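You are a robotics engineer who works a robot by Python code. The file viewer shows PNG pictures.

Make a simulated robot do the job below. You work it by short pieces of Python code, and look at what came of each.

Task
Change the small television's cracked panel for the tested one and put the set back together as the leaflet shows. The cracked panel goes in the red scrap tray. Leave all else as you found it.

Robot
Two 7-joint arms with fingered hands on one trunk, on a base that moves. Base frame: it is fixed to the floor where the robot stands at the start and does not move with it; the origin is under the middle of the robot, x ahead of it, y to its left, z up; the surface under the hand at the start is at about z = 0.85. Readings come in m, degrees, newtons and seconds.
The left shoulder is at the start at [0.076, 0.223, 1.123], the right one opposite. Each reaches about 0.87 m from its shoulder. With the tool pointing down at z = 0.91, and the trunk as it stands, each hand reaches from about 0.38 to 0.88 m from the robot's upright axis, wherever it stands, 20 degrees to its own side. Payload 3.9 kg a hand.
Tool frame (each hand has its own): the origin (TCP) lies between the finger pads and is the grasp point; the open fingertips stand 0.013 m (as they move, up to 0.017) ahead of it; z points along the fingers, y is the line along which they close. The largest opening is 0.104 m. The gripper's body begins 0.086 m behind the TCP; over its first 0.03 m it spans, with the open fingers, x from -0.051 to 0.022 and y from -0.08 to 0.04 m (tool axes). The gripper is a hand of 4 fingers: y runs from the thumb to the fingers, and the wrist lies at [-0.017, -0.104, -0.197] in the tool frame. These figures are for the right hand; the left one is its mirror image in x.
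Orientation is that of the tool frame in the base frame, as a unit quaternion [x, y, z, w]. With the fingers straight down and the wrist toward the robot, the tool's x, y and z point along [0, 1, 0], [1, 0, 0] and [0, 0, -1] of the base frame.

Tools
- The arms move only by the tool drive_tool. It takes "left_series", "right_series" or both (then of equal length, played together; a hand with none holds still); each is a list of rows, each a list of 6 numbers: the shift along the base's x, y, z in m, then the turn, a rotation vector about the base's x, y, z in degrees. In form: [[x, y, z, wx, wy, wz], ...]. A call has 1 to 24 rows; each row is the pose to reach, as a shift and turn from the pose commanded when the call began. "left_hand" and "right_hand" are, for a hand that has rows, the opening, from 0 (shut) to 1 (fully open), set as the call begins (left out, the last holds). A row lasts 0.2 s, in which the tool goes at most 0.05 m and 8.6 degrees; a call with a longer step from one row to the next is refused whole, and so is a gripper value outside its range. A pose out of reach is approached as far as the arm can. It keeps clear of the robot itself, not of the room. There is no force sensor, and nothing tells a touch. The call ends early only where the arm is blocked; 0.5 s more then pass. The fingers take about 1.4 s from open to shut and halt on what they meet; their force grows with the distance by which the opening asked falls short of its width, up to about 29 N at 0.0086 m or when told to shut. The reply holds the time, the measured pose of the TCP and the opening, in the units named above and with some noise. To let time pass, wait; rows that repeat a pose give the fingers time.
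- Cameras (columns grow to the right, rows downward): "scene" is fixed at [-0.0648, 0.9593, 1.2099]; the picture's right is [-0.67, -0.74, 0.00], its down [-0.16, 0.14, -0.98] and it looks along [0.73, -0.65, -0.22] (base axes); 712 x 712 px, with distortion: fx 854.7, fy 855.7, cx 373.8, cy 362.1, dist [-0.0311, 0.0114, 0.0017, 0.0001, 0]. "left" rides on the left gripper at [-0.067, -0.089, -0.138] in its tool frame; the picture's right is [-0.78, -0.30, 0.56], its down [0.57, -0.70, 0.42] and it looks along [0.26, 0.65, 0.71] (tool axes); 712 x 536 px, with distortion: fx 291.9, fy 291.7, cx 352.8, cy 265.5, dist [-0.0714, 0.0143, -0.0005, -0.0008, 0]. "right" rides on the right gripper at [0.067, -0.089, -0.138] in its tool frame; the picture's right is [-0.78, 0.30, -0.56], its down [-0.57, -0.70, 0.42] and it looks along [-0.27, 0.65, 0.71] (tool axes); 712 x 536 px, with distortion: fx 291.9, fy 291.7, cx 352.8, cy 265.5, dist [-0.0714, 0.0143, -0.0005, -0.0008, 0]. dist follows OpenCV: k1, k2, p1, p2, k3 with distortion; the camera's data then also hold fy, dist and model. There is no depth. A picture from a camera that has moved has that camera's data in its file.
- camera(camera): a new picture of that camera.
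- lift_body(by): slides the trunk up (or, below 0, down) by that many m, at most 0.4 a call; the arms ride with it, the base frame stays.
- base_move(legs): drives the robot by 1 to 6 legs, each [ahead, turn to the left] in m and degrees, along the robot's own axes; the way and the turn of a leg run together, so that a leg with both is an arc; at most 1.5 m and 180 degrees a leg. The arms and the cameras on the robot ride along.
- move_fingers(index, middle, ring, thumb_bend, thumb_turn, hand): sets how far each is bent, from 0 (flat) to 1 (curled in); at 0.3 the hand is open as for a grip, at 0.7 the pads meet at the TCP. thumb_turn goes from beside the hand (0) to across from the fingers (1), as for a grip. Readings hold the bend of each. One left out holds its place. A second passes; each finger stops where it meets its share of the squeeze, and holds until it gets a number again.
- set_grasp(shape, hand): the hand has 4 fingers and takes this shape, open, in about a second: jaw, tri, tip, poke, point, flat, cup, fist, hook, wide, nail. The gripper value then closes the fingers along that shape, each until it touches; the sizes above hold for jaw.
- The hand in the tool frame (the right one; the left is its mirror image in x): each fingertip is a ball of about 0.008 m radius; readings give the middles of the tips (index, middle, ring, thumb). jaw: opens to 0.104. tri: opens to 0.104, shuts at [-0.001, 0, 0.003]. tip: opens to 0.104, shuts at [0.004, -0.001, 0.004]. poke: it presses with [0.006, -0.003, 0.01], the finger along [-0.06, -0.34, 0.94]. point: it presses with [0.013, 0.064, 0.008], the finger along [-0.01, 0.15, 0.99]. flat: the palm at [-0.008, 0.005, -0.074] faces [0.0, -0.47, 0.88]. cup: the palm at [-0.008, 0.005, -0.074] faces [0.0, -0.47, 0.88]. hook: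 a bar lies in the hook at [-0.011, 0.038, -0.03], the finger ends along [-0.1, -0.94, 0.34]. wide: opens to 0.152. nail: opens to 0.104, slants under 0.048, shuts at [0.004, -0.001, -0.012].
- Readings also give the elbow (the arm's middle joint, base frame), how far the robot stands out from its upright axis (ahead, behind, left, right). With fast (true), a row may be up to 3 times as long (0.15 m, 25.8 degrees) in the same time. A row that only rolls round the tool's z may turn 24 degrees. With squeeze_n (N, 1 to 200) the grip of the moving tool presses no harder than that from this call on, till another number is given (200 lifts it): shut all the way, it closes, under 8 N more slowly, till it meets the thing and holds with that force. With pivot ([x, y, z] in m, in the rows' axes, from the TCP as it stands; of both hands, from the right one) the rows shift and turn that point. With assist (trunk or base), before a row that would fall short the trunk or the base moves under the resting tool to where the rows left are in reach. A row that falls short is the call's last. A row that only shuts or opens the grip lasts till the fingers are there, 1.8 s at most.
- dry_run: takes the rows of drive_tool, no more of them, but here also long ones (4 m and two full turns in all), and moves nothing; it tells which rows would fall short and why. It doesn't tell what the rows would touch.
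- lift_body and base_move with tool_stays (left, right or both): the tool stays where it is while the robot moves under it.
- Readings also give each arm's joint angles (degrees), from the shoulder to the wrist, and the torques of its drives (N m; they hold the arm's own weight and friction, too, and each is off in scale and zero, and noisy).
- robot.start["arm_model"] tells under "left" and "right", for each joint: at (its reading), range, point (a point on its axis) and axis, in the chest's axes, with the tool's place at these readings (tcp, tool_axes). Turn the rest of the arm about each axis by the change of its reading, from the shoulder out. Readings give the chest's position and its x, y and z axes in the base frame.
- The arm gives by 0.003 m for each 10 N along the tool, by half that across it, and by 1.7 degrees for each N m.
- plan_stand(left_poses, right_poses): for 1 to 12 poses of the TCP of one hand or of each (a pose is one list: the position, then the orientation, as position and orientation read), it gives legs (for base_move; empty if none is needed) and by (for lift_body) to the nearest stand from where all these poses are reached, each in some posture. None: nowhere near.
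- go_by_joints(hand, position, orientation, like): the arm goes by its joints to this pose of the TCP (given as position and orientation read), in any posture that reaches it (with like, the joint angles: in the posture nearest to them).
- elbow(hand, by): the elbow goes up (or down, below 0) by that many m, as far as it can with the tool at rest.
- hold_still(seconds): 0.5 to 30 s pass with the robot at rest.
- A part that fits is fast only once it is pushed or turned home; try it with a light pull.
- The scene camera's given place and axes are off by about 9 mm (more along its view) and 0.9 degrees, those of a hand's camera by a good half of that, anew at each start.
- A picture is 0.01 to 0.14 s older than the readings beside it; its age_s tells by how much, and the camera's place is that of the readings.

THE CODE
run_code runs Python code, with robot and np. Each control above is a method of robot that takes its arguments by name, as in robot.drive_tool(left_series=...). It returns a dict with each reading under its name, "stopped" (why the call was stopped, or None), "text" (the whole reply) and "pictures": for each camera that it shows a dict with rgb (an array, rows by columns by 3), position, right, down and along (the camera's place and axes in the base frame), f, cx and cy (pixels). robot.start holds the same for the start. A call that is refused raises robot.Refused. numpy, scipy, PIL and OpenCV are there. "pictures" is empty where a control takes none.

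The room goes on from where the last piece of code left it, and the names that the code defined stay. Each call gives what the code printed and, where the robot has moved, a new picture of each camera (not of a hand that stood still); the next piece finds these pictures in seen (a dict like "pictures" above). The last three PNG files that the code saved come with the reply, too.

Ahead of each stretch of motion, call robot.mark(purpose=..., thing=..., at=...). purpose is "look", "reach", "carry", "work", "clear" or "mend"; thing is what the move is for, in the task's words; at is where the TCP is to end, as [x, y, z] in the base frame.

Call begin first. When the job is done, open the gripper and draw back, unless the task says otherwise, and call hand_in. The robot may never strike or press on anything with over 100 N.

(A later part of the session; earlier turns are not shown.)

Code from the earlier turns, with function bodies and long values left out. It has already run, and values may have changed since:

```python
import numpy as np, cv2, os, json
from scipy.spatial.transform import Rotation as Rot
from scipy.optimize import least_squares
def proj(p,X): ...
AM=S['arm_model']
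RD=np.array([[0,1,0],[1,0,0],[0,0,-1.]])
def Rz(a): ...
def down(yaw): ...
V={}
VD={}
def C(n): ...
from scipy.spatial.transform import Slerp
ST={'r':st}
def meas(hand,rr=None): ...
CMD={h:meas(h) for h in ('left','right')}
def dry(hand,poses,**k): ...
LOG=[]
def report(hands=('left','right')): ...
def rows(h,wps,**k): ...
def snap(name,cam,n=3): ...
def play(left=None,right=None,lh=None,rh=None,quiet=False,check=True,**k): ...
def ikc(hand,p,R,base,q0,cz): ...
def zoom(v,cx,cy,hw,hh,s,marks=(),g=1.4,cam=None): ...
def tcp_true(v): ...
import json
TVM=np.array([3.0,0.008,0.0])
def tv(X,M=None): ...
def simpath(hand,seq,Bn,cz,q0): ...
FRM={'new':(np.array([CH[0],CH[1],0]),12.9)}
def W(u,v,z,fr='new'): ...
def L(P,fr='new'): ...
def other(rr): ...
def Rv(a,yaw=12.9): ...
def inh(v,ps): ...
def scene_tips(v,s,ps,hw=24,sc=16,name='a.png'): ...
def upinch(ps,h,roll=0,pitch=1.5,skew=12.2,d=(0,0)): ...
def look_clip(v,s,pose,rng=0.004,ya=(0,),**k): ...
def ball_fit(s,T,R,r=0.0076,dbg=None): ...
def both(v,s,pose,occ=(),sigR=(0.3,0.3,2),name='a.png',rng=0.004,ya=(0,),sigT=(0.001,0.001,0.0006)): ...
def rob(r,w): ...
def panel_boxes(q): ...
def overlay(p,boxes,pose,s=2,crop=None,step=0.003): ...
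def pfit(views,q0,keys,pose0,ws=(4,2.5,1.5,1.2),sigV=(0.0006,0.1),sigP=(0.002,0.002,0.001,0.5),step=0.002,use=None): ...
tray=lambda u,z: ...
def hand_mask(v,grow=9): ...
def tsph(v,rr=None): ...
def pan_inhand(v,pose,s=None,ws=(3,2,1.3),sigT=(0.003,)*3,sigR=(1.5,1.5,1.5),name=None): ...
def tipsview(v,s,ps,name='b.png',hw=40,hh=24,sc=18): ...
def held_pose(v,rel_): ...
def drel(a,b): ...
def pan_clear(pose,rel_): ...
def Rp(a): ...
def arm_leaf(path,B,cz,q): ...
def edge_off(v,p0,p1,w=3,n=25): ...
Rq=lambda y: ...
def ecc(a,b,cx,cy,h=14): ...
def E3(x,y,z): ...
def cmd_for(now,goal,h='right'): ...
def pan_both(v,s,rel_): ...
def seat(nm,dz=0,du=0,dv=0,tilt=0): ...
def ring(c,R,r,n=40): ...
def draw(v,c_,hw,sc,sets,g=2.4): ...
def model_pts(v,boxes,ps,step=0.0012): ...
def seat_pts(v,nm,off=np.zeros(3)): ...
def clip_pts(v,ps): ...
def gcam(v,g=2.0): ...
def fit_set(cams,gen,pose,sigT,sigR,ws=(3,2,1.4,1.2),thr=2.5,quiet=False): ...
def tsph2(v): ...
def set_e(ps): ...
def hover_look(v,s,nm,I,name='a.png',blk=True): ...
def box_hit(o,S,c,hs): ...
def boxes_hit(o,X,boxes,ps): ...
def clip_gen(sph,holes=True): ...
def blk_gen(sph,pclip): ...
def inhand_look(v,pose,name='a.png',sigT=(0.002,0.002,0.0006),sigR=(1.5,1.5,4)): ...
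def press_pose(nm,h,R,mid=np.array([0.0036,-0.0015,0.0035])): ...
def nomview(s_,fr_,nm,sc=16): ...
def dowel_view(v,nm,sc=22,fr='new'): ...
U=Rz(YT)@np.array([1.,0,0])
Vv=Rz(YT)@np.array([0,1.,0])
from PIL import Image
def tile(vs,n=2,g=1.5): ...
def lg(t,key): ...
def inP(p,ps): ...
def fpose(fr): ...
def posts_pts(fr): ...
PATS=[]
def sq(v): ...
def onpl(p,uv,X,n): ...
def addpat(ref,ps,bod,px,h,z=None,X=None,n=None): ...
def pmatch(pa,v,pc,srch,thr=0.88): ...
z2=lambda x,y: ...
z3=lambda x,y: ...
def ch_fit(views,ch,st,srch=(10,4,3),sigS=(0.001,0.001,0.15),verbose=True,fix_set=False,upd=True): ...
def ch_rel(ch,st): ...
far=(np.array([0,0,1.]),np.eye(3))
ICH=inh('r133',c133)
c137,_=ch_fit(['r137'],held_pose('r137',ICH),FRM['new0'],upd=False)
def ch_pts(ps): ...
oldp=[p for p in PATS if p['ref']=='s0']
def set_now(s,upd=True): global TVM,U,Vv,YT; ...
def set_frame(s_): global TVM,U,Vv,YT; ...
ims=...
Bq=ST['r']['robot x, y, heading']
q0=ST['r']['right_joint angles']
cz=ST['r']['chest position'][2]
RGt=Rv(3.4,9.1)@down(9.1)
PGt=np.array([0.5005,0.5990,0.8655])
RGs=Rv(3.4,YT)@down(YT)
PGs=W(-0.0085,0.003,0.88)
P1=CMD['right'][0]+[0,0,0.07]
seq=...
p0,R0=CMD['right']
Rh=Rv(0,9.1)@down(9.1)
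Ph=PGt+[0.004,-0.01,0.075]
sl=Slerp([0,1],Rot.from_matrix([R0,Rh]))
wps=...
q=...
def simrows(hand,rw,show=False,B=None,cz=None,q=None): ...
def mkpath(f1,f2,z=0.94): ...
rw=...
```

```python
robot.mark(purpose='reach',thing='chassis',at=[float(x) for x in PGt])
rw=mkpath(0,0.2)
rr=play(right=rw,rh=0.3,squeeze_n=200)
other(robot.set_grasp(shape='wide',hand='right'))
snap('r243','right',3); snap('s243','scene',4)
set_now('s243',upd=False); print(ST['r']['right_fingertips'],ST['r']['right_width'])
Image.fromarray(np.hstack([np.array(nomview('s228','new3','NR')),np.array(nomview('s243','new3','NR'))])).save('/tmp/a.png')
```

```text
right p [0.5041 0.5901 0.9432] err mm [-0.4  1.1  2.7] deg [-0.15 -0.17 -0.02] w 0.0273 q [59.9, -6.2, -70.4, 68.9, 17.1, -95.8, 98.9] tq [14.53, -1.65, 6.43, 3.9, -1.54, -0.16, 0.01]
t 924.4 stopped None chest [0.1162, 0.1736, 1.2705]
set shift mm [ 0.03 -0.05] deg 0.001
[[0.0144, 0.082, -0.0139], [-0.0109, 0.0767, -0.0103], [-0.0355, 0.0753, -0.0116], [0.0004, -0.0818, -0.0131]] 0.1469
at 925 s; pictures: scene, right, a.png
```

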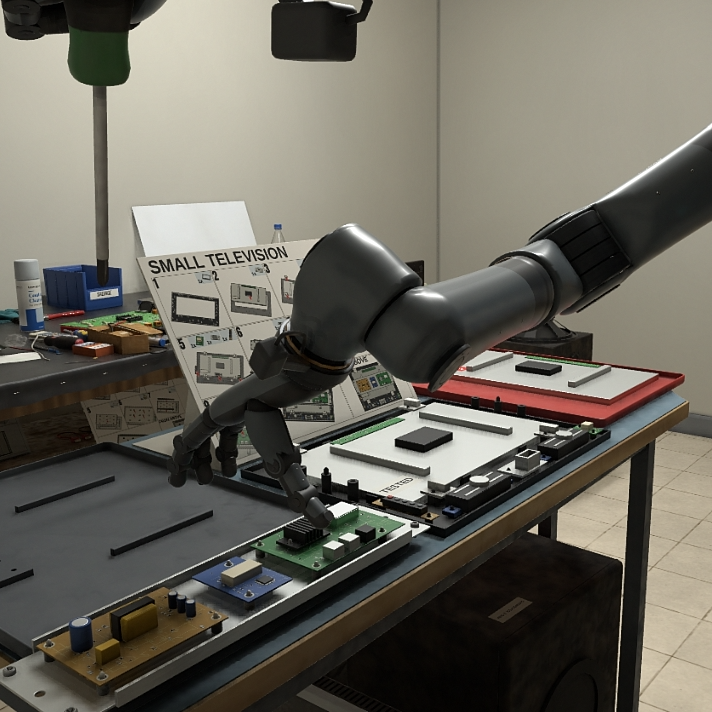

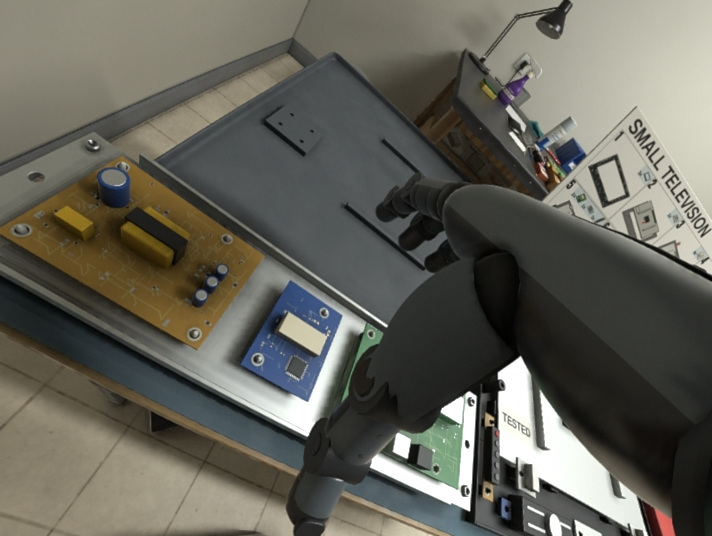

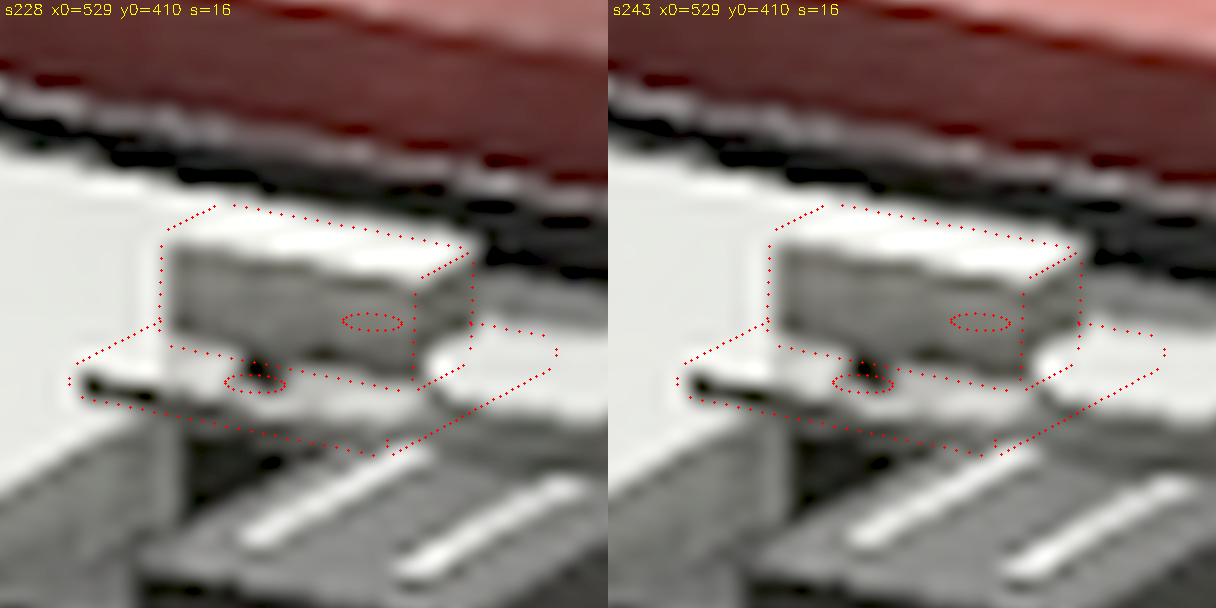

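```python
def ch_only(v,guess,srch=(10,4,3),verbose=True):
    sv_=list(PATS); PATS[:]=[p for p in sv_ if p['body']=='ch' and p['cam']!='scene']
    try: c,_=ch_fit([v],guess,FRM['new'],upd=False,srch=srch,verbose=verbose)
    finally: PATS[:]=sv_
    return c
def chtxt(c): return np.round(c[0]+c[1]@[0,0,.8785],4),np.round(np.degrees(Rot.from_matrix(c[1]).as_euler('ZYX')),2)
def inh0(v,c):
    vd=VD.pop(v,None); I=inh(v,c)
    if vd is not None: VD[v]=vd
    return I
c243=ch_only('r243',c137,(14,6,3)); print(chtxt(c243))
for v in ['r130','r131','r132','r133','r134','r136']:
    g=held_pose(v,ICH); c=ch_only(v,g,verbose=False); I=inh0(v,c); T_=(I[1].T@(-I[0])-[0,0,.8785]); print(v,'TCP in chassis mm',np.round(T_*1e3,1),'tool rot',np.round(np.degrees(Rot.from_matrix(I[1].T@RD.T).as_rotvec()),2),'cmd-ish',V[v]['tcp'][0])
print(tcp_true('r243')[0],meas('right')[0],CMD['right'][0])
Image.fromarray(np.hstack([draw('s243',(50,660),50,6,[(ch_pts(c243),(255,0,0))],g=1.3),draw('s243',(390,520),50,6,[(ch_pts(c243),(255,0,0))],g=1.3),draw('r243',(75,170),75,4,[(ch_pts(c243),(255,0,0))],g=1.3)])).save('/tmp/a.png')
```

```text
[('r243', 'ch', 11, 0.16)] set d [0. 0.] 0.0
  left hole [-110.03  432.21  -13.57] right hole [-113.38  432.23  -12.01] rot [-0.23 -0.82 -0.49]
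(array([0.5103, 0.598 , 0.8657]), array([ 9.19, -0.82, -0.23]))
r130 TCP in chassis mm [-10.9   2.9   0.6] tool rot [0.24 4.08 0.21] cmd-ish [0.6917 0.1995 0.8783]
r131 TCP in chassis mm [-9.   3.   1.6] tool rot [0.34 3.6  0.24] cmd-ish [0.6941 0.1997 0.8791]
r132 TCP in chassis mm [-8.6  3.   2.1] tool rot [1.15 3.4  0.37] cmd-ish [0.6927 0.1992 0.8874]
r133 TCP in chassis mm [-8.7  3.3  2.1] tool rot [1.47 3.44 0.12] cmd-ish [0.6946 0.1985 0.9098]
r134 TCP in chassis mm [-9.   3.   2.4] tool rot [1.34 3.56 0.33] cmd-ish [0.5001 0.5998 0.8863]
r136 TCP in chassis mm [-9.2  3.1  2.4] tool rot [1.91 3.6  0.22] cmd-ish [0.4992 0.5987 0.8681]
[0.50608164 0.59142445 0.94248555] [0.5042 0.5898 0.943 ] [0.5045 0.589  0.9405]
at 925 s; pictures: a.png
```

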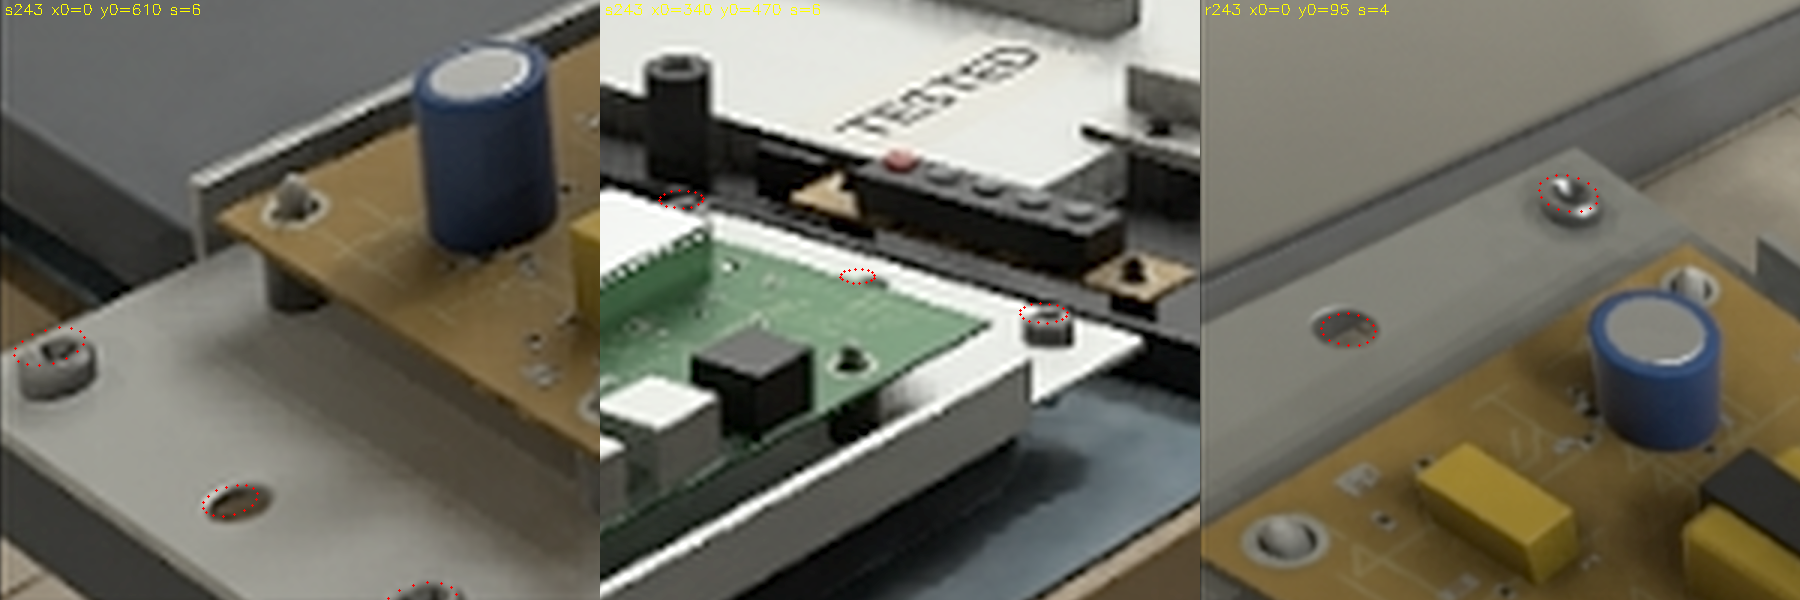

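```python
PGt=np.array([0.4986,0.6055,0.8648]); RGt=Rv(4,9.1)@down(9.1)
robot.mark(purpose='reach',thing='chassis',at=[float(x) for x in PGt])
rr=play(right=rows('right',[(PGt+[0,0,0.035],RGt,0.02),(PGt,RGt,0.009)],rnd=0.5),rh=0.85)
snap('r244','right',3); snap('s244','scene',3)
c244=ch_only('r244',(c243[0],Rz(9.15))); print(chtxt(c244))
def tcp_in_ch(v,c):
    I=inh0(v,c); T_=(I[1].T@(-I[0])-[0,0,.8785]); print(v,'TCP in chassis mm',np.round(T_*1e3,1),'tool rot',np.round(np.degrees(Rot.from_matrix(I[1].T@RD.T).as_rotvec()),2),'tips',np.round((np.array(ST['r']['right_fingertips'])@I[1]+T_)*1e3,1).tolist()); return I
tcp_in_ch('r244',c244)
```

```text
right p [0.5007 0.6053 0.8641] err mm [ 2.1 -0.2 -0.7] deg [ 0.24 -0.16 -0.42] w 0.1286 q [69.0, -9.1, -88.3, 55.2, 37.7, -79.6, 108.8] tq [15.28, -0.34, 6.72, 1.65, -1.33, -0.12, -0.04]
t 927.3 stopped None chest [0.1161, 0.1736, 1.2703]
[] set d [0. 0.] 0.0
  left hole [-97.35 428.62 -12.69] right hole [-100.96  428.64  -12.69] rot [ 0.    0.   -0.53]
(array([0.5233, 0.5966, 0.8658]), array([9.15, 0.  , 0.  ]))
r244 TCP in chassis mm [-19.6  13.2  -1.9] tool rot [ 0.17  3.78 -0.39] tips [[52.5, 27.0, -1.4], [53.9, 1.6, -2.6], [52.9, -23.2, 0.3], [-91.3, 14.0, 6.5]]
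at 927 s; pictures: scene, right
```

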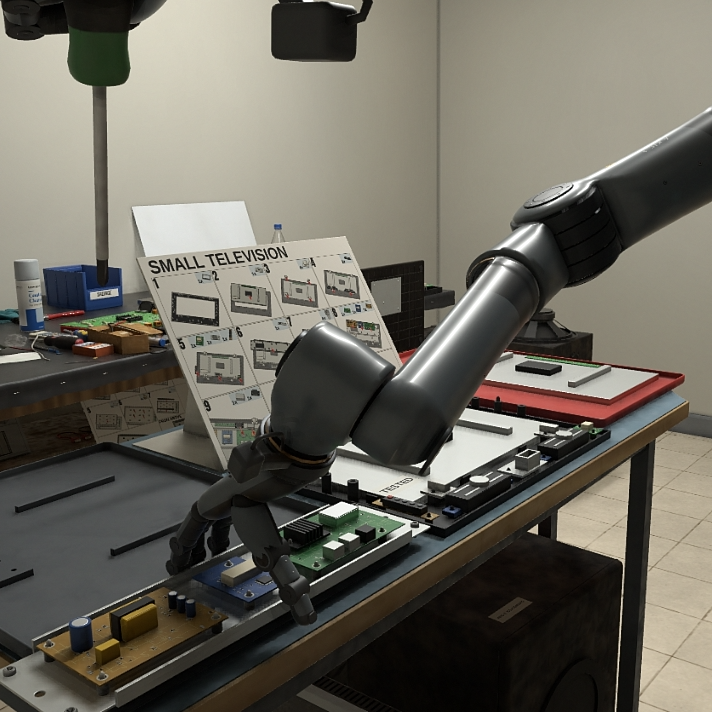

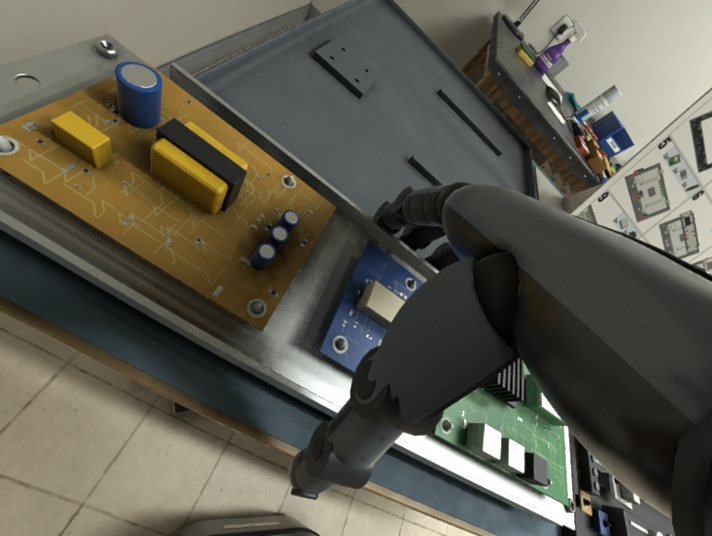

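```python
c244=ch_only('r244',c243,(14,6,3)); print(chtxt(c244)); tcp_in_ch('r244',c244)
for v,i in [('r130',195),('r131',196),('r132',197)]:
    c=ch_only(v,held_pose(v,ICH),verbose=False); I=inh0(v,c); T_=(I[1].T@(-I[0])-[0,0,.8785]); print(v,np.round((np.array(json.loads(lg(LOG[i],'right_fingertips')))@I[1]+T_)*1e3,1).tolist())
```

```text
[('r244', 'ch', 21, 0.18)] set d [ 0. -0.] -0.0
  left hole [-109.78  432.22  -13.38] right hole [-113.75  432.24  -11.96] rot [-0.21 -0.12 -0.58]
(array([0.5102, 0.598 , 0.8658]), array([ 9.1 , -0.12, -0.21]))
r244 TCP in chassis mm [-6.9  9.7 -1.8] tool rot [ 0.37  3.9  -0.33] tips [[65.1, 23.6, -1.4], [66.5, -1.8, -2.8], [65.6, -26.6, 0.1], [-78.6, 10.4, 6.7]]
r130 [[62.0, 17.8, 1.6], [61.4, -7.7, -1.5], [59.2, -32.5, 1.2], [-76.3, 2.4, 6.8]]
r131 [[56.7, 16.1, -1.0], [56.0, -6.9, -3.0], [58.2, -31.1, 1.1], [-61.2, 2.8, 3.3]]
r132 [[57.1, 16.2, -0.1], [56.4, -6.7, -2.4], [57.4, -31.5, 1.3], [-61.2, 3.5, 3.3]]
at 927 s; pictures: none, as the robot has not moved
```

```python
PG2=PGt+Rz(9.1)@np.array([-0.003,0,0.0018])
rr=play(right=[(PGt+(PG2-PGt)*f,RGt) for f in (0.7,1,1,1,1,1,1,1)],rh=0,squeeze_n=200)
print(rr['right_bend'],rr['right_fingertips'])
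snap('r245','right',3); snap('s245','scene',3)
c245=ch_only('r245',c244); print(chtxt(c245)); I245=tcp_in_ch('r245',c245)
```

```text
right p [0.4979 0.605  0.8679] err mm [ 2.3 -0.   1.3] deg [ 0.21 -0.89 -0.42] w 0.1186 q [71.8, -8.2, -91.4, 57.1, 41.0, -79.4, 111.3] tq [12.53, -1.93, 5.8, 1.79, -0.09, 0.15, -0.08]
t 929.3 stopped None chest [0.1162, 0.1731, 1.2704]
[0.28, 0.28, 0.26, 0.05, 0.98] [[0.0123, 0.0652, -0.0019], [-0.0105, 0.0637, 0.0019], [-0.0348, 0.0664, -0.0046], [-0.0002, -0.0588, 0.0005]]
[('r245', 'ch', 21, 0.28)] set d [ 0. -0.] -0.0
  left hole [-112.19  433.49  -13.75] right hole [-117.67  433.53  -12.35] rot [-0.21 -0.1  -0.8 ]
(array([0.5069, 0.5987, 0.8654]), array([ 8.88, -0.1 , -0.21]))
r245 TCP in chassis mm [-4.7  9.1  2.2] tool rot [ 0.32  3.18 -0.06] tips [[60.5, 21.3, 0.5], [58.8, -1.5, -3.3], [61.8, -25.8, 2.9], [-63.4, 8.9, 4.9]]
at 929 s; pictures: scene, right
```

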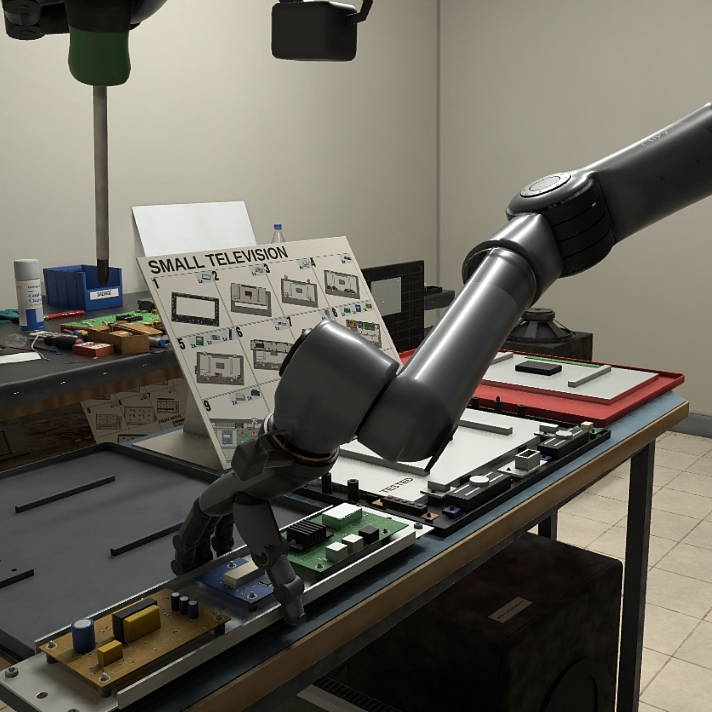

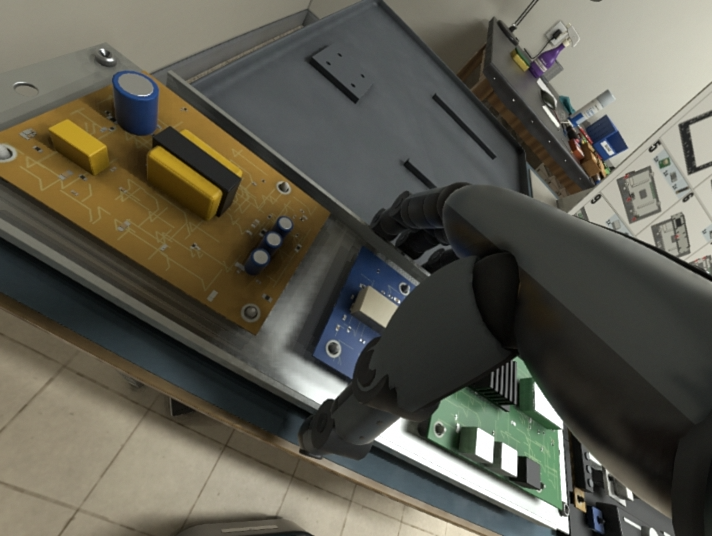

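```python
rr=other(robot.hold_still(seconds=2.0)); report(['right']); print(rr['right_bend'],rr['right_fingertips'])
snap('r246','right',3); snap('s246','scene',3)
c246=ch_only('r246',c245); print(chtxt(c246)); I246=tcp_in_ch('r246',c246)
```

```text
right p [0.498  0.6049 0.8671] err mm [ 2.4 -0.1  0.5] deg [-0.01 -0.99 -0.09] w 0.0998 q [71.8, -8.2, -91.4, 57.3, 41.0, -79.5, 111.1] tq [12.93, -0.91, 5.7, 1.24, -0.17, 0.2, -0.11]
t 931.3 stopped None chest [0.1167, 0.1713, 1.2697]
[0.28, 0.27, 0.26, 0.38, 0.98] [[0.0132, 0.0659, -0.0017], [-0.0106, 0.0648, 0.0019], [-0.0348, 0.0664, -0.0046], [-0.0005, -0.0563, 0.002]]
[('r246', 'ch', 22, 0.23)] set d [-0.  0.] -0.0
  left hole [-112.37  432.75  -14.25] right hole [-117.23  432.78  -12.88] rot [-0.2  -0.07 -0.71]
(array([0.5072, 0.598 , 0.8649]), array([ 8.97, -0.07, -0.2 ]))
r246 TCP in chassis mm [-5.7  8.8  2.6] tool rot [0.12 3.14 0.19] tips [[60.2, 22.3, 0.7], [59.0, -1.5, -2.8], [61.0, -25.8, 3.5], [-62.0, 8.1, 3.7]]
at 931 s; pictures: scene, right
```

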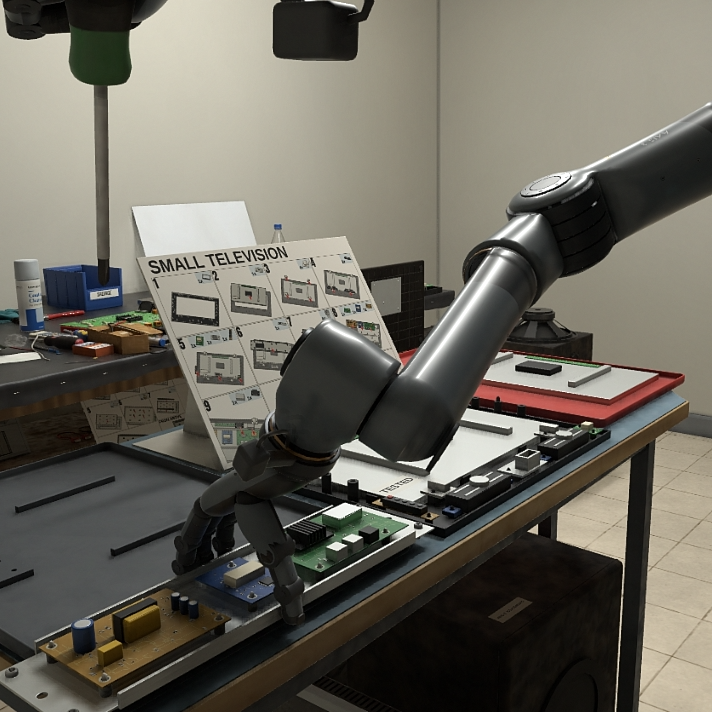

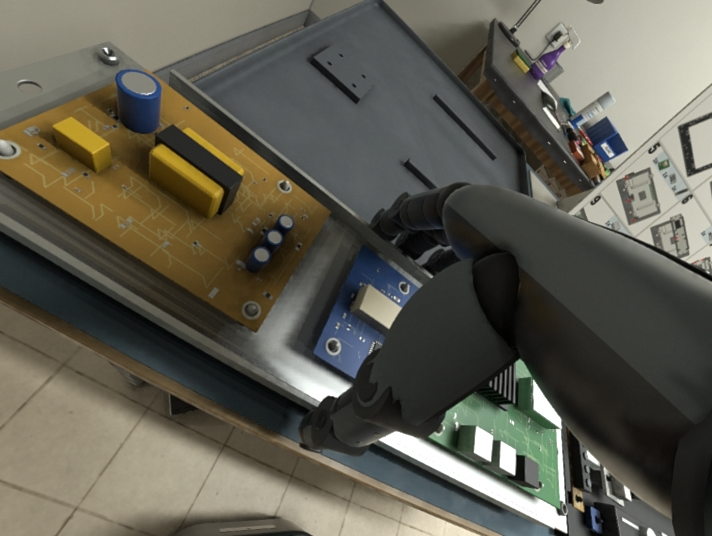

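```python
for i in (189,190,191,195,196,197,198,199): print(i,lg(LOG[i],'time_s'),lg(LOG[i],'right_width'),lg(LOG[i],'right_bend'),lg(LOG[i],'right_fingertips'))
print(LOG[196][-600:])
Image.fromarray(np.hstack([zoom('r131',380,330,110,140,3,g=1.9),zoom('r246',380,330,110,140,3,g=1.9)])).save('/tmp/a.png')
Image.fromarray(np.hstack([zoom('s136',240,570,90,70,5,g=1.9),zoom('s246',240,570,90,70,5,g=1.9)])).save('/tmp/b.png')
```

```text
189 651.2 0.1046 [0.3, 0.32, 0.33, 0.36, 0.97] [[0.0122, 0.0589, 0.003], [-0.0111, 0.057, 0.0037], [-0.0344, 0.0562, 0.0001], [-0.0013, -0.0642, -0.0003]]
190 652.7 0.1032 [0.31, 0.32, 0.33, 0.3, 0.97] [[0.0121, 0.058, 0.0027], [-0.0111, 0.057, 0.0037], [-0.0344, 0.0562, 0.0001], [0.0007, -0.062, 0.0007]]
191 653.7 0.1001 [0.33, 0.33, 0.34, 0.3, 0.98] [[0.0109, 0.0565, 0.0038], [-0.011, 0.0564, 0.0041], [-0.0336, 0.0551, 0.0002], [-0.0008, -0.0636, 0.0004]]
195 662.8 0.1252 [0.22, 0.23, 0.23, 0.01, 0.97] [[0.0146, 0.0727, -0.0061], [-0.0109, 0.0722, -0.0031], [-0.0357, 0.0698, -0.0057], [-0.0003, -0.0657, -0.0015]]
196 670.2 0.1013 [0.28, 0.27, 0.26, 0.39, 0.98] [[0.0128, 0.0658, -0.0014], [-0.0102, 0.0651, 0.0005], [-0.0344, 0.0669, -0.0039], [0.0, -0.0522, 0.0016]]
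197 671.7 0.1009 [0.28, 0.27, 0.26, 0.39, 0.98] [[0.0128, 0.0658, -0.0014], [-0.0102, 0.0651, 0.0005], [-0.0349, 0.0657, -0.0038], [0.0008, -0.0526, 0.002]]
198 673.5 0.1012 [0.28, 0.27, 0.26, 0.39, 0.99] [[0.0128, 0.0658, -0.0014], [-0.0102, 0.0651, 0.0005], [-0.0356, 0.0668, -0.0037], [0.0008, -0.0526, 0.002]]
199 678.5 0.1018 [0.28, 0.27, 0.25, 0.39, 0.98] [[0.0132, 0.066, -0.0017], [-0.0102, 0.0651, 0.0005], [-0.0356, 0.0668, -0.0037], [-0.0006, -0.052, 0.0017]]
ide
right_bend: [0.28, 0.27, 0.26, 0.39, 0.98]
right_fingertips: [[0.0128, 0.0658, -0.0014], [-0.0102, 0.0651, 0.0005], [-0.0344, 0.0669, -0.0039], [0.0, -0.0522, 0.0016]]
right_joint angles: [8.0, 45.9, -34.5, 114.8, 12.6, -73.8, 61.8]
right_joint torques: [9.01, 5.23, 5.32, 5.1, -0.64, -0.11, -0.15]
right_elbow: [0.4252, -0.1349, 1.0684]
trunk travel left (down, up): [-0.729, 0.211]
robot x, y, heading: [0.1183, 0.1687, 27.3]
stands out: [0.606, 0.241, 0.591, 0.497]
chest position: [0.1169, 0.1729, 1.2754]
chest axes: [[0.889, 0.458, -0.0006], [-0.458, 0.889, -0.0001], [0.0004, 0.0003, 1.0]]
at 931 s; pictures: a.png, b.png
```

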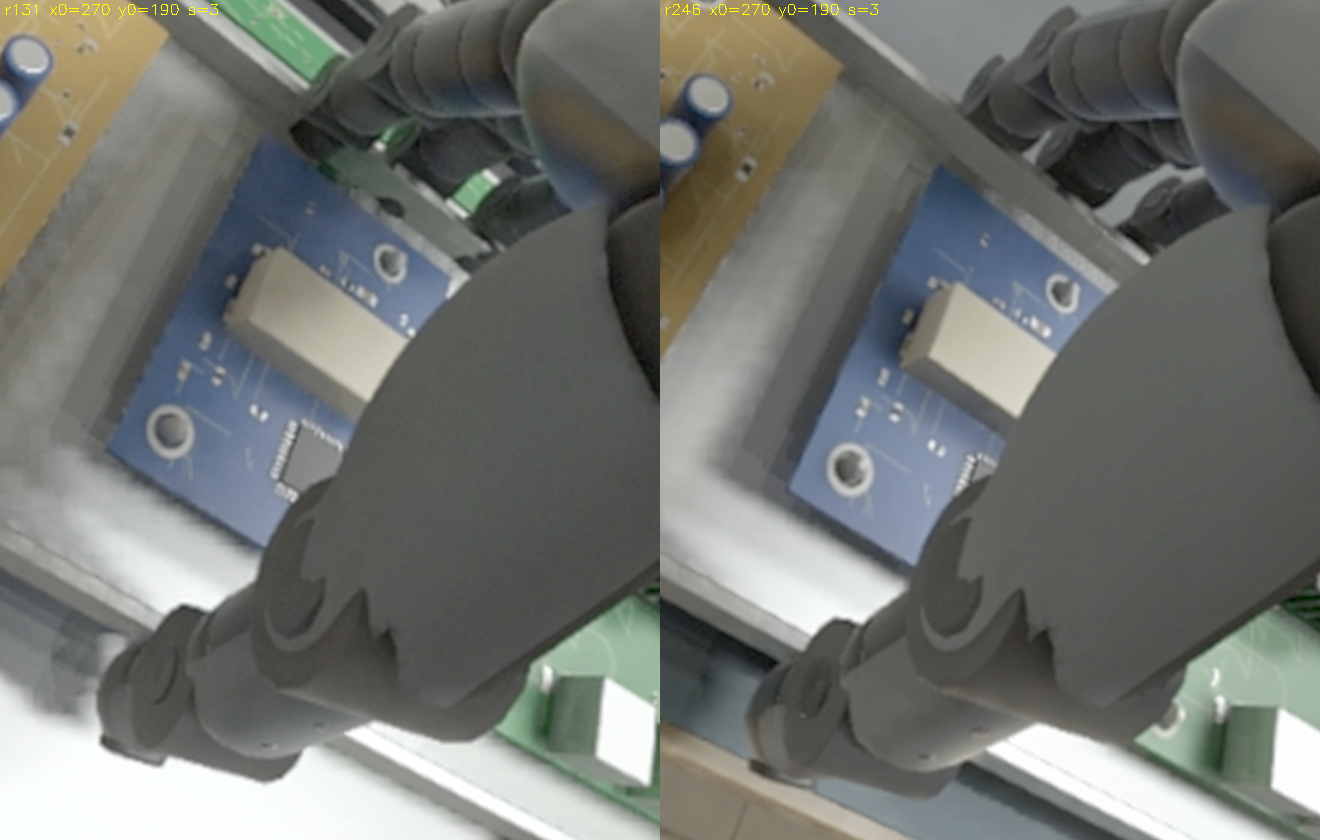

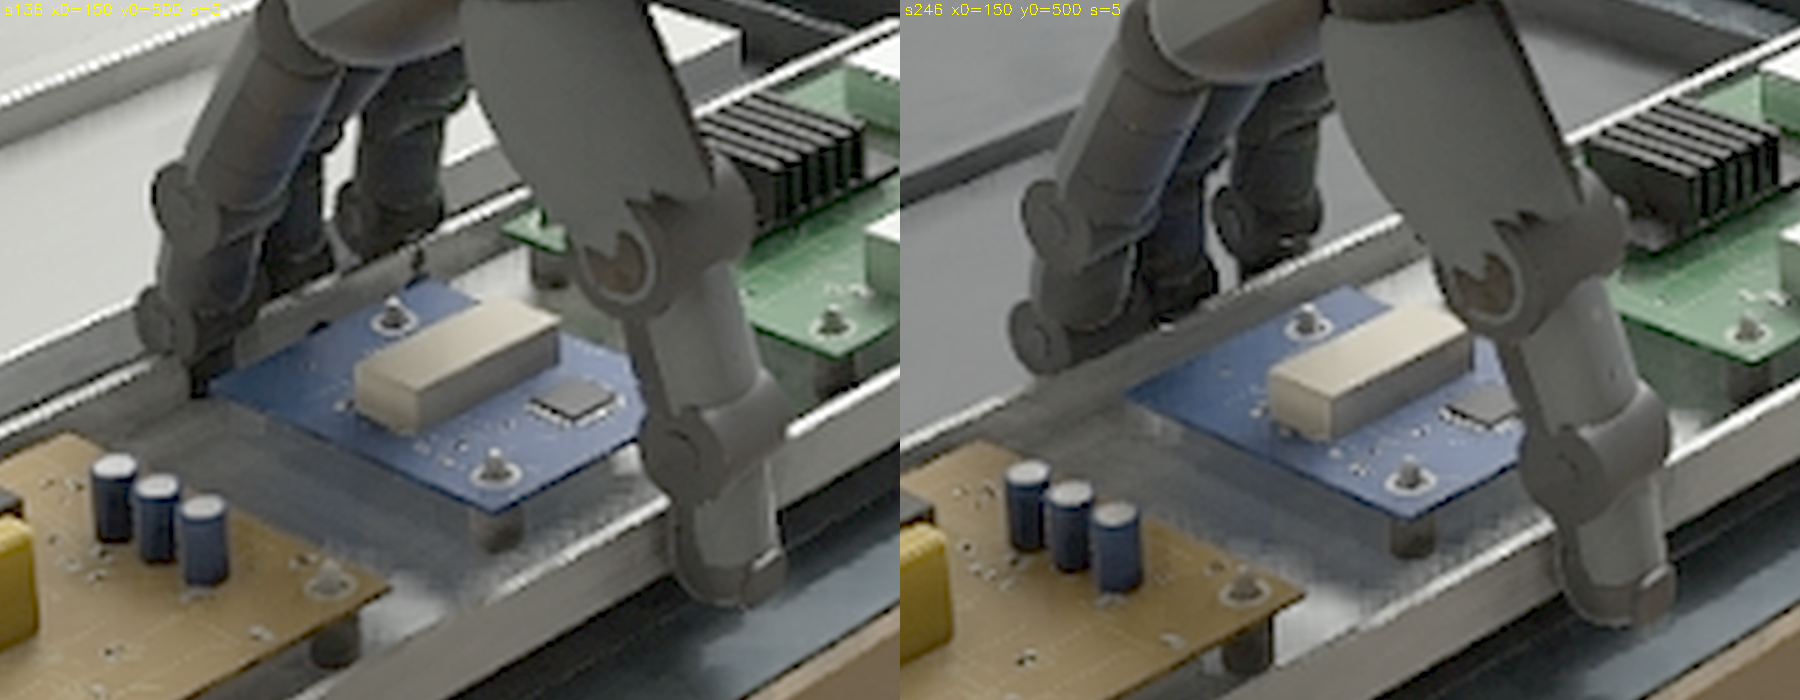

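```python
rr=other(robot.hold_still(seconds=3.0)); report(['right']); print(rr['right_bend'],rr['right_fingertips'])
snap('r247','right',3); snap('s247','scene',3)
c247=ch_only('r247',c246); print(chtxt(c247)); I247=tcp_in_ch('r247',c247)
print(LOG[-3][-300:])
```

```text
right p [0.4985 0.6051 0.8673] err mm [2.9 0.1 0.7] deg [ 0.07 -1.07 -0.09] w 0.0997 q [71.8, -8.3, -91.4, 57.2, 41.0, -79.5, 111.1] tq [12.69, -1.56, 6.08, 1.33, -0.01, 0.34, -0.14]
t 934.3 stopped None chest [0.1168, 0.1714, 1.2697]
[0.28, 0.28, 0.26, 0.38, 0.98] [[0.0123, 0.0652, -0.0018], [-0.0112, 0.0638, 0.0027], [-0.0347, 0.0642, -0.0033], [0.0003, -0.0568, 0.0011]]
[('r247', 'ch', 21, 0.25)] set d [-0.  0.] -0.0
  left hole [-112.41  432.79  -14.28] right hole [-117.32  432.83  -12.83] rot [-0.21 -0.07 -0.72]
(array([0.5071, 0.598 , 0.8649]), array([ 8.96, -0.07, -0.21]))
r247 TCP in chassis mm [-5.1  8.9  2.8] tool rot [0.11 3.05 0.12] tips [[60.1, 21.4, 1.1], [58.5, -2.1, -3.3], [59.2, -25.6, 2.6], [-61.9, 9.1, 4.7]]
nts allow a turn about the tool's z of: [10.0, -80.0]
trunk travel left (down, up): [-0.723, 0.217]
robot x, y, heading: [0.1158, 0.1733, 27.9]
stands out: [0.618, 0.242, 0.592, 0.301]
chest position: [0.1162, 0.1731, 1.2704]
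chest axes: [[0.8848, 0.466, 0.0], [-0.466, 0.8848, 0.0], [0.0, 0.0, 1.0]]
at 934 s; pictures: scene
```

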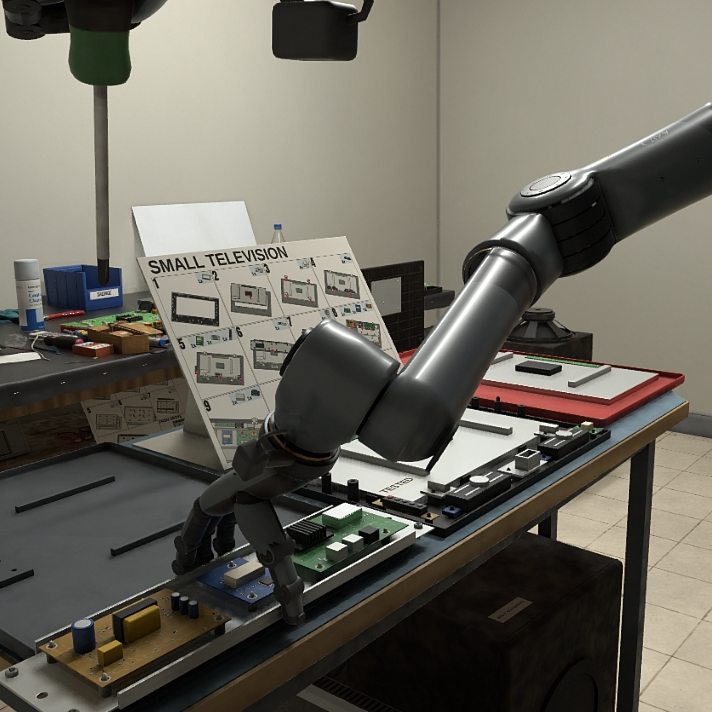

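```python
robot.mark(purpose='carry',thing='chassis',at=[float(x) for x in W(-0.006,0.009,0.881)])
Pm=PG2+[0.0015,0,0]; Rm_=Rv(3.5,9.1)@down(9.1)
rr=play(right=[(Pm,Rm_)]*3+[(Pm+[0,0,dz],Rm_) for dz in(0.001,0.0025,0.004,0.006,0.008,0.009)],rh=0,squeeze_n=200)
print(rr['right_bend'],rr['right_fingertips'])
snap('r248','right',3); snap('s248','scene',3)
c248=ch_only('r248',held_pose('r248',I247)); print(chtxt(c248)); I248=tcp_in_ch('r248',c248)
```

```text
right p [0.4986 0.6055 0.8724] err mm [ 1.5  0.5 -3.2] deg [-0.13 -0.01 -0.25] w 0.1006 q [77.2, -7.1, -96.2, 59.5, 48.6, -77.5, 114.2] tq [18.84, 2.24, 7.87, -0.95, -2.06, -0.4, 0.0]
t 936.6 stopped None chest [0.1177, 0.174, 1.2697]
[0.29, 0.28, 0.27, 0.37, 0.98] [[0.0132, 0.0651, -0.0011], [-0.0117, 0.0629, 0.0022], [-0.0356, 0.0644, -0.0027], [-0.0003, -0.0581, 0.0011]]
[('r248', 'ch', 22, 0.24)] set d [-0.  0.] 0.0
  left hole [-115.25  434.75   -7.45] right hole [-122.03  434.82  -10.93] rot [ 0.51  0.53 -0.99]
(array([0.503 , 0.5993, 0.8693]), array([8.69, 0.54, 0.51]))
r248 TCP in chassis mm [-4.1  8.8  3.6] tool rot [-0.52  3.07  0.25] tips [[60.9, 22.3, 1.0], [58.6, -2.7, -1.9], [60.5, -26.5, 3.1], [-62.2, 8.2, 5.6]]
at 937 s; pictures: scene, right
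```

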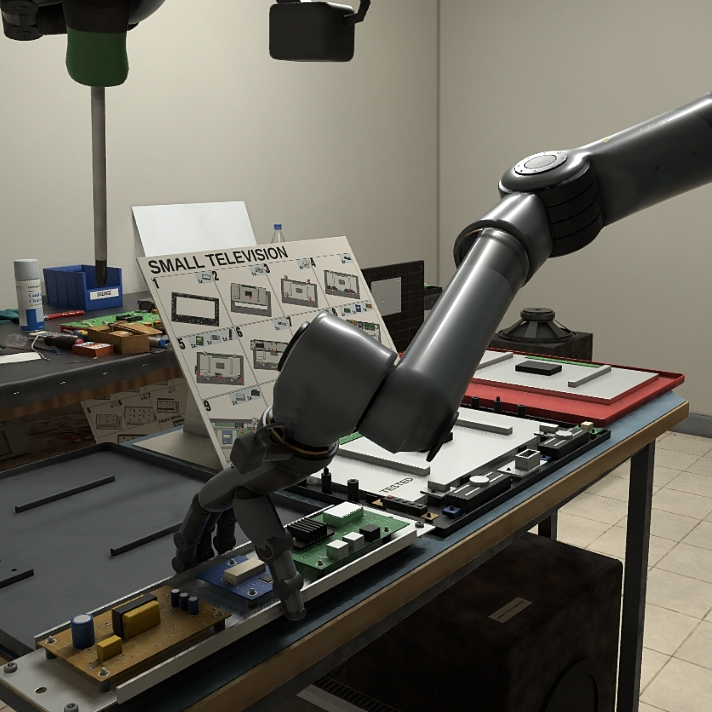

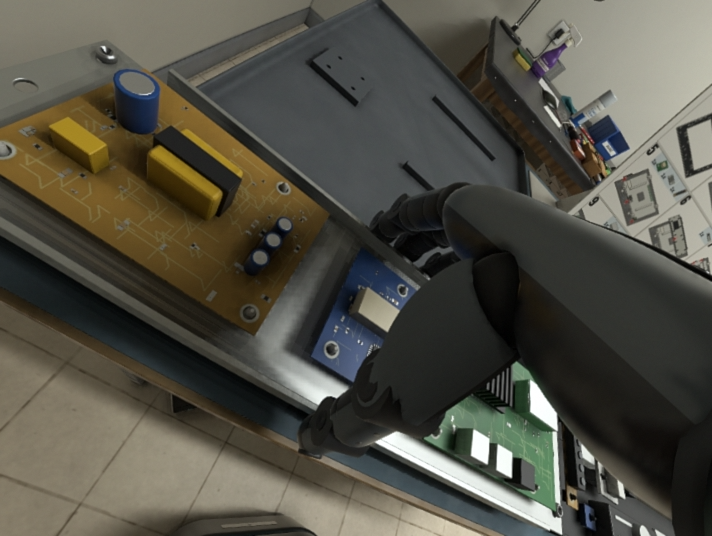

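```python
rr=play(right=rows('right',[(Pm+[0,0,0.030],Rm_,0.004)]))
print(rr['right_bend'],rr['right_fingertips'])
snap('r249','right',3); snap('s249','scene',3)
c249=ch_only('r249',held_pose('r249',I248)); print(chtxt(c249)); I249=tcp_in_ch('r249',c249)
```

```text
right p [0.4973 0.6045 0.8966] err mm [ 0.2 -0.5 -0. ] deg [-0.13 -0.01 -0.25] w 0.1008 q [78.8, -4.8, -93.7, 63.7, 48.8, -80.3, 114.0] tq [18.19, 2.21, 8.87, -0.74, -2.21, -0.42, 0.02]
t 939.2 stopped None chest [0.1177, 0.174, 1.2697]
[0.29, 0.28, 0.27, 0.37, 0.98] [[0.0132, 0.0651, -0.0011], [-0.0117, 0.0629, 0.0022], [-0.0356, 0.0644, -0.0027], [-0.0003, -0.0581, 0.0011]]
[('r249', 'ch', 21, 0.32)] set d [-0. -0.] 0.0
  left hole [-114.45  433.93   14.88] right hole [-120.99  433.98   14.11] rot [ 0.12  0.28 -0.96]
(array([0.5041, 0.5987, 0.893 ]), array([8.72, 0.28, 0.11]))
r249 TCP in chassis mm [-4.2  8.9  3.7] tool rot [-0.08  3.13  0.16] tips [[60.9, 22.3, 1.2], [58.6, -2.6, -1.9], [60.4, -26.5, 2.9], [-62.2, 8.4, 5.7]]
at 939 s; pictures: scene, right
```

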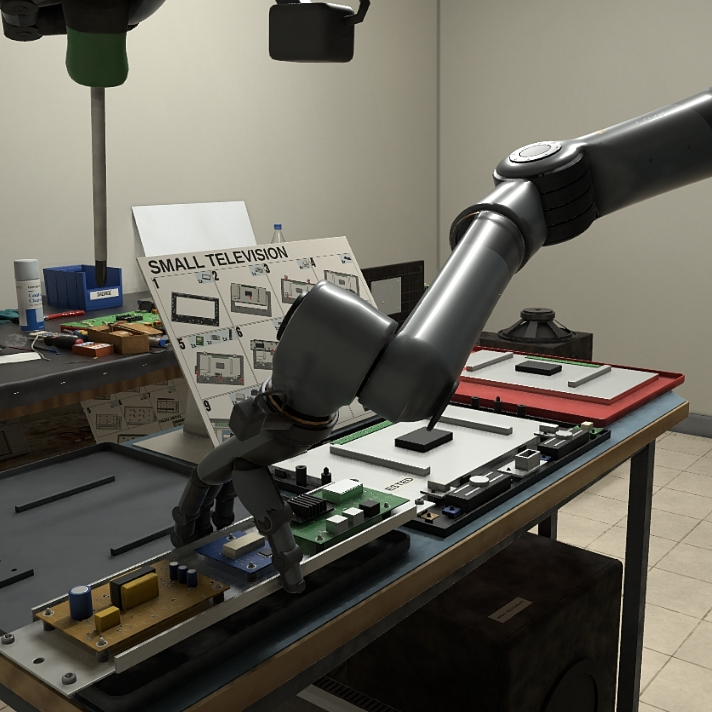

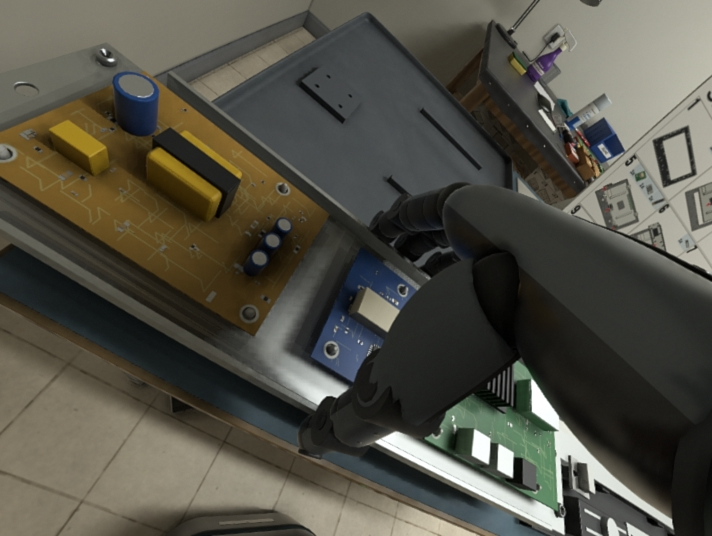

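```python
def ch_goal(h,du=-0.0004,dv=0.00012): return (W(du,dv,h),Rz(YT))
OFFW=np.array([0.0,0,0])
Pg_,Rg_=cmd_for(c249,ch_goal(0.016)); print(Pg_,np.round(np.degrees(Rot.from_matrix(Rg_@(Rv(3.5,YT)@down(YT)).T).as_rotvec()),2))
p0,R0=CMD['right']; zc_=p0[2]+0.020
rw=rows('right',[(p0+[0.001,-0.003,0.016],R0,0.010),(np.r_[p0[:2]+(Pg_-p0)[:2]*0.08,zc_],R0,0.02),(np.r_[p0[:2]+(Pg_-p0)[:2]*0.92,zc_],Rg_,0.028),(np.r_[Pg_[:2],zc_-0.004],Rg_,0.016),(Pg_,Rg_,0.008)],rnd=0.6)
print(len(rw),simrows('right',rw))
robot.mark(purpose='carry',thing='chassis',at=[float(x) for x in Pg_-[0,0,0.016]])
rr=play(right=rw)
snap('r250','right',4); snap('s250','scene',5)
c250,st250=ch_fit(['r250','s250'],held_pose('r250',I249),FRM['new'],sigS=(0.0004,0.0004,0.06)); I250=tcp_in_ch('r250',c250)
```

```text
[0.68559768 0.19697621 0.89806169] [-0.07 -0.3   0.38]
23 (np.float64(0.0), 18, 6, [51, 77, -86, 124, 25, -62, 101])
right p [0.6861 0.1959 0.8984] err mm [ 0.5 -1.1  0.3] deg [-0.02  0.13  0.01] w 0.1008 q [67.5, 78.2, -105.1, 124.0, 25.6, -56.9, 109.0] tq [15.31, 7.61, 10.15, 1.04, -1.76, -0.35, 0.06]
t 944.3 stopped None chest [0.1172, 0.1734, 1.2692]
[('r250', 'ch', 28, 0.18), ('r250', 'set', 5, 0.57), ('r250', 'world', 21, 0.07), ('s250', 'ch', 12, 0.33), ('s250', 'set', 15, 0.16)] set d [-0.08 -0.09] -0.02
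  left hole [-1.93 -1.68 18.07] right hole [-1.19 -1.65 13.22] rot [0.71 0.01 0.11]
r250 TCP in chassis mm [-3.4  8.5  4.2] tool rot [-0.8   3.23  0.23] tips [[61.6, 21.9, 1.5], [59.3, -3.0, -1.3], [61.2, -26.8, 3.8], [-61.5, 8.0, 6.4]]
at 945 s; pictures: scene, right
```

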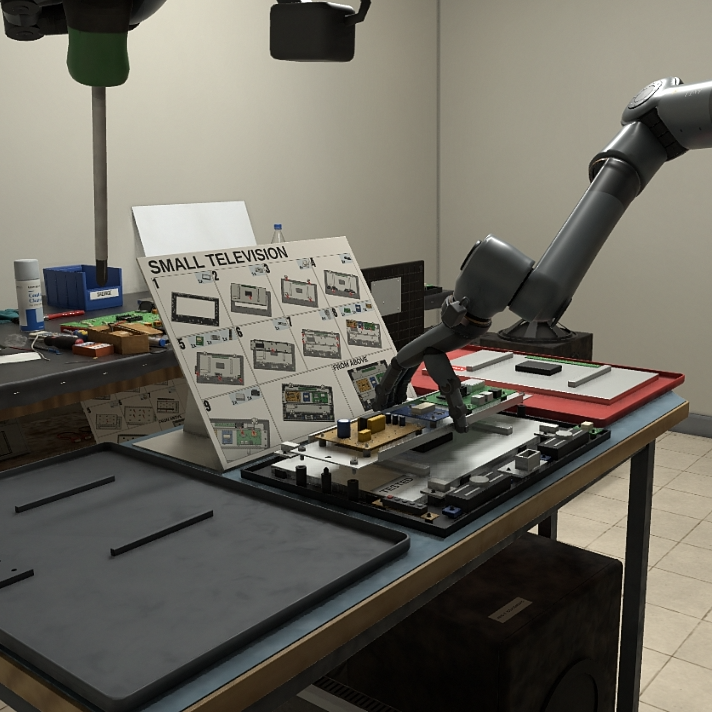

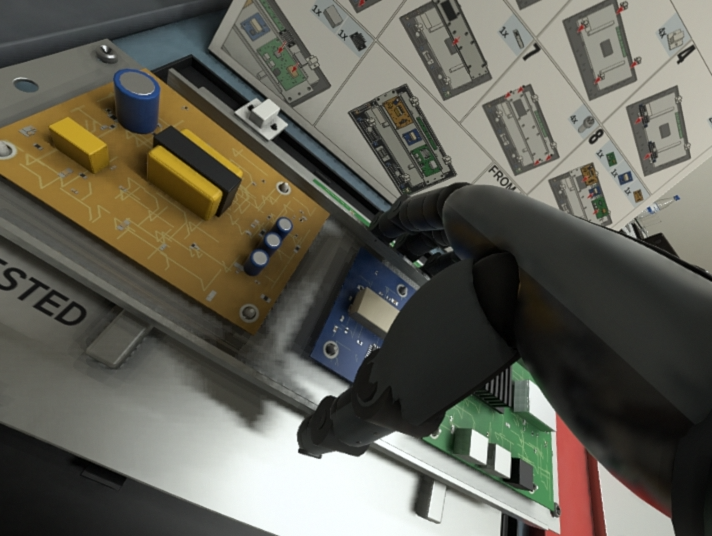

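```python
def scr_pts(ps):
    o=[]
    for v_ in(.196,-.196):
        for u_ in(.04,-.04): o+=[ring(np.array([u_,v_,.8685]),np.eye(3),0.002,10),ring(np.array([u_,v_,.8845]),np.eye(3),0.004,14)]
        o+=[ring(np.array([0,v_,.8805]),np.eye(3),0.003,14)]
    return ps[0]+np.vstack(o)@ps[1].T
def ends(s,c,st,r=None,pts=True):
    sets=[(scr_pts(c),(0,255,0)),(posts_pts(st),(255,0,0))] if pts else []
    ims=[draw(s,proj(C(s),W(0,0.196,0.884,st)),45,9,sets,g=1.9),draw(s,proj(C(s),W(-0.03,-0.196,0.884,st)),27,15,sets,g=1.9)]
    return np.hstack(ims)
Image.fromarray(ends('s250',c250,st250)).save('/tmp/a.png')
Image.fromarray(ends('s250',c250,st250,pts=False)).save('/tmp/b.png')
c_=ch_only('r250',c250,verbose=False); tcp_in_ch('r250',c_)
for pa in PATS:
    if pa['body']=='set' and pa['cam']=='right':
        pc=inP('r250',fpose(st250)); m=pmatch(pa,'r250',pc,4); print(pa['px'],None if m is None else (np.round(m[0]-proj(pc,pa['X']),2),round(m[1],3)))
print(VD['r250'][:3]*1e3,np.degrees(VD['r250'][3:]))
Image.fromarray(np.hstack([draw('r250',(60,70),60,6,[(scr_pts(c250),(0,255,0)),(posts_pts(st250),(255,0,0))],g=1.9),draw('r250',(530,490),45,8,[(scr_pts(c250),(0,255,0)),(posts_pts(st250),(255,0,0))],g=1.6)])).save('/tmp/c.png')
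```

```text
r250 TCP in chassis mm [-4.2  8.7  4. ] tool rot [-0.72  3.34  0.28] tips [[60.8, 22.2, 1.1], [58.6, -2.7, -1.7], [60.5, -26.5, 3.4], [-62.2, 8.2, 6.3]]
[180  53] (array([0.79, 0.11]), 0.929)
[259  97] None
[268 117] (array([ 0.29, -0.31]), 0.984)
[238  97] (array([ 0.64, -0.1 ]), 0.974)
[ 84 511] (array([-0.56,  0.13]), 0.981)
[ 45 504] (array([-0.35, -0.14]), 0.9)
[-0.25205702  0.4492864  -0.32190621] [0.02646719 0.12052821 0.0006261 ]
at 945 s; pictures: a.png, b.png, c.png
```

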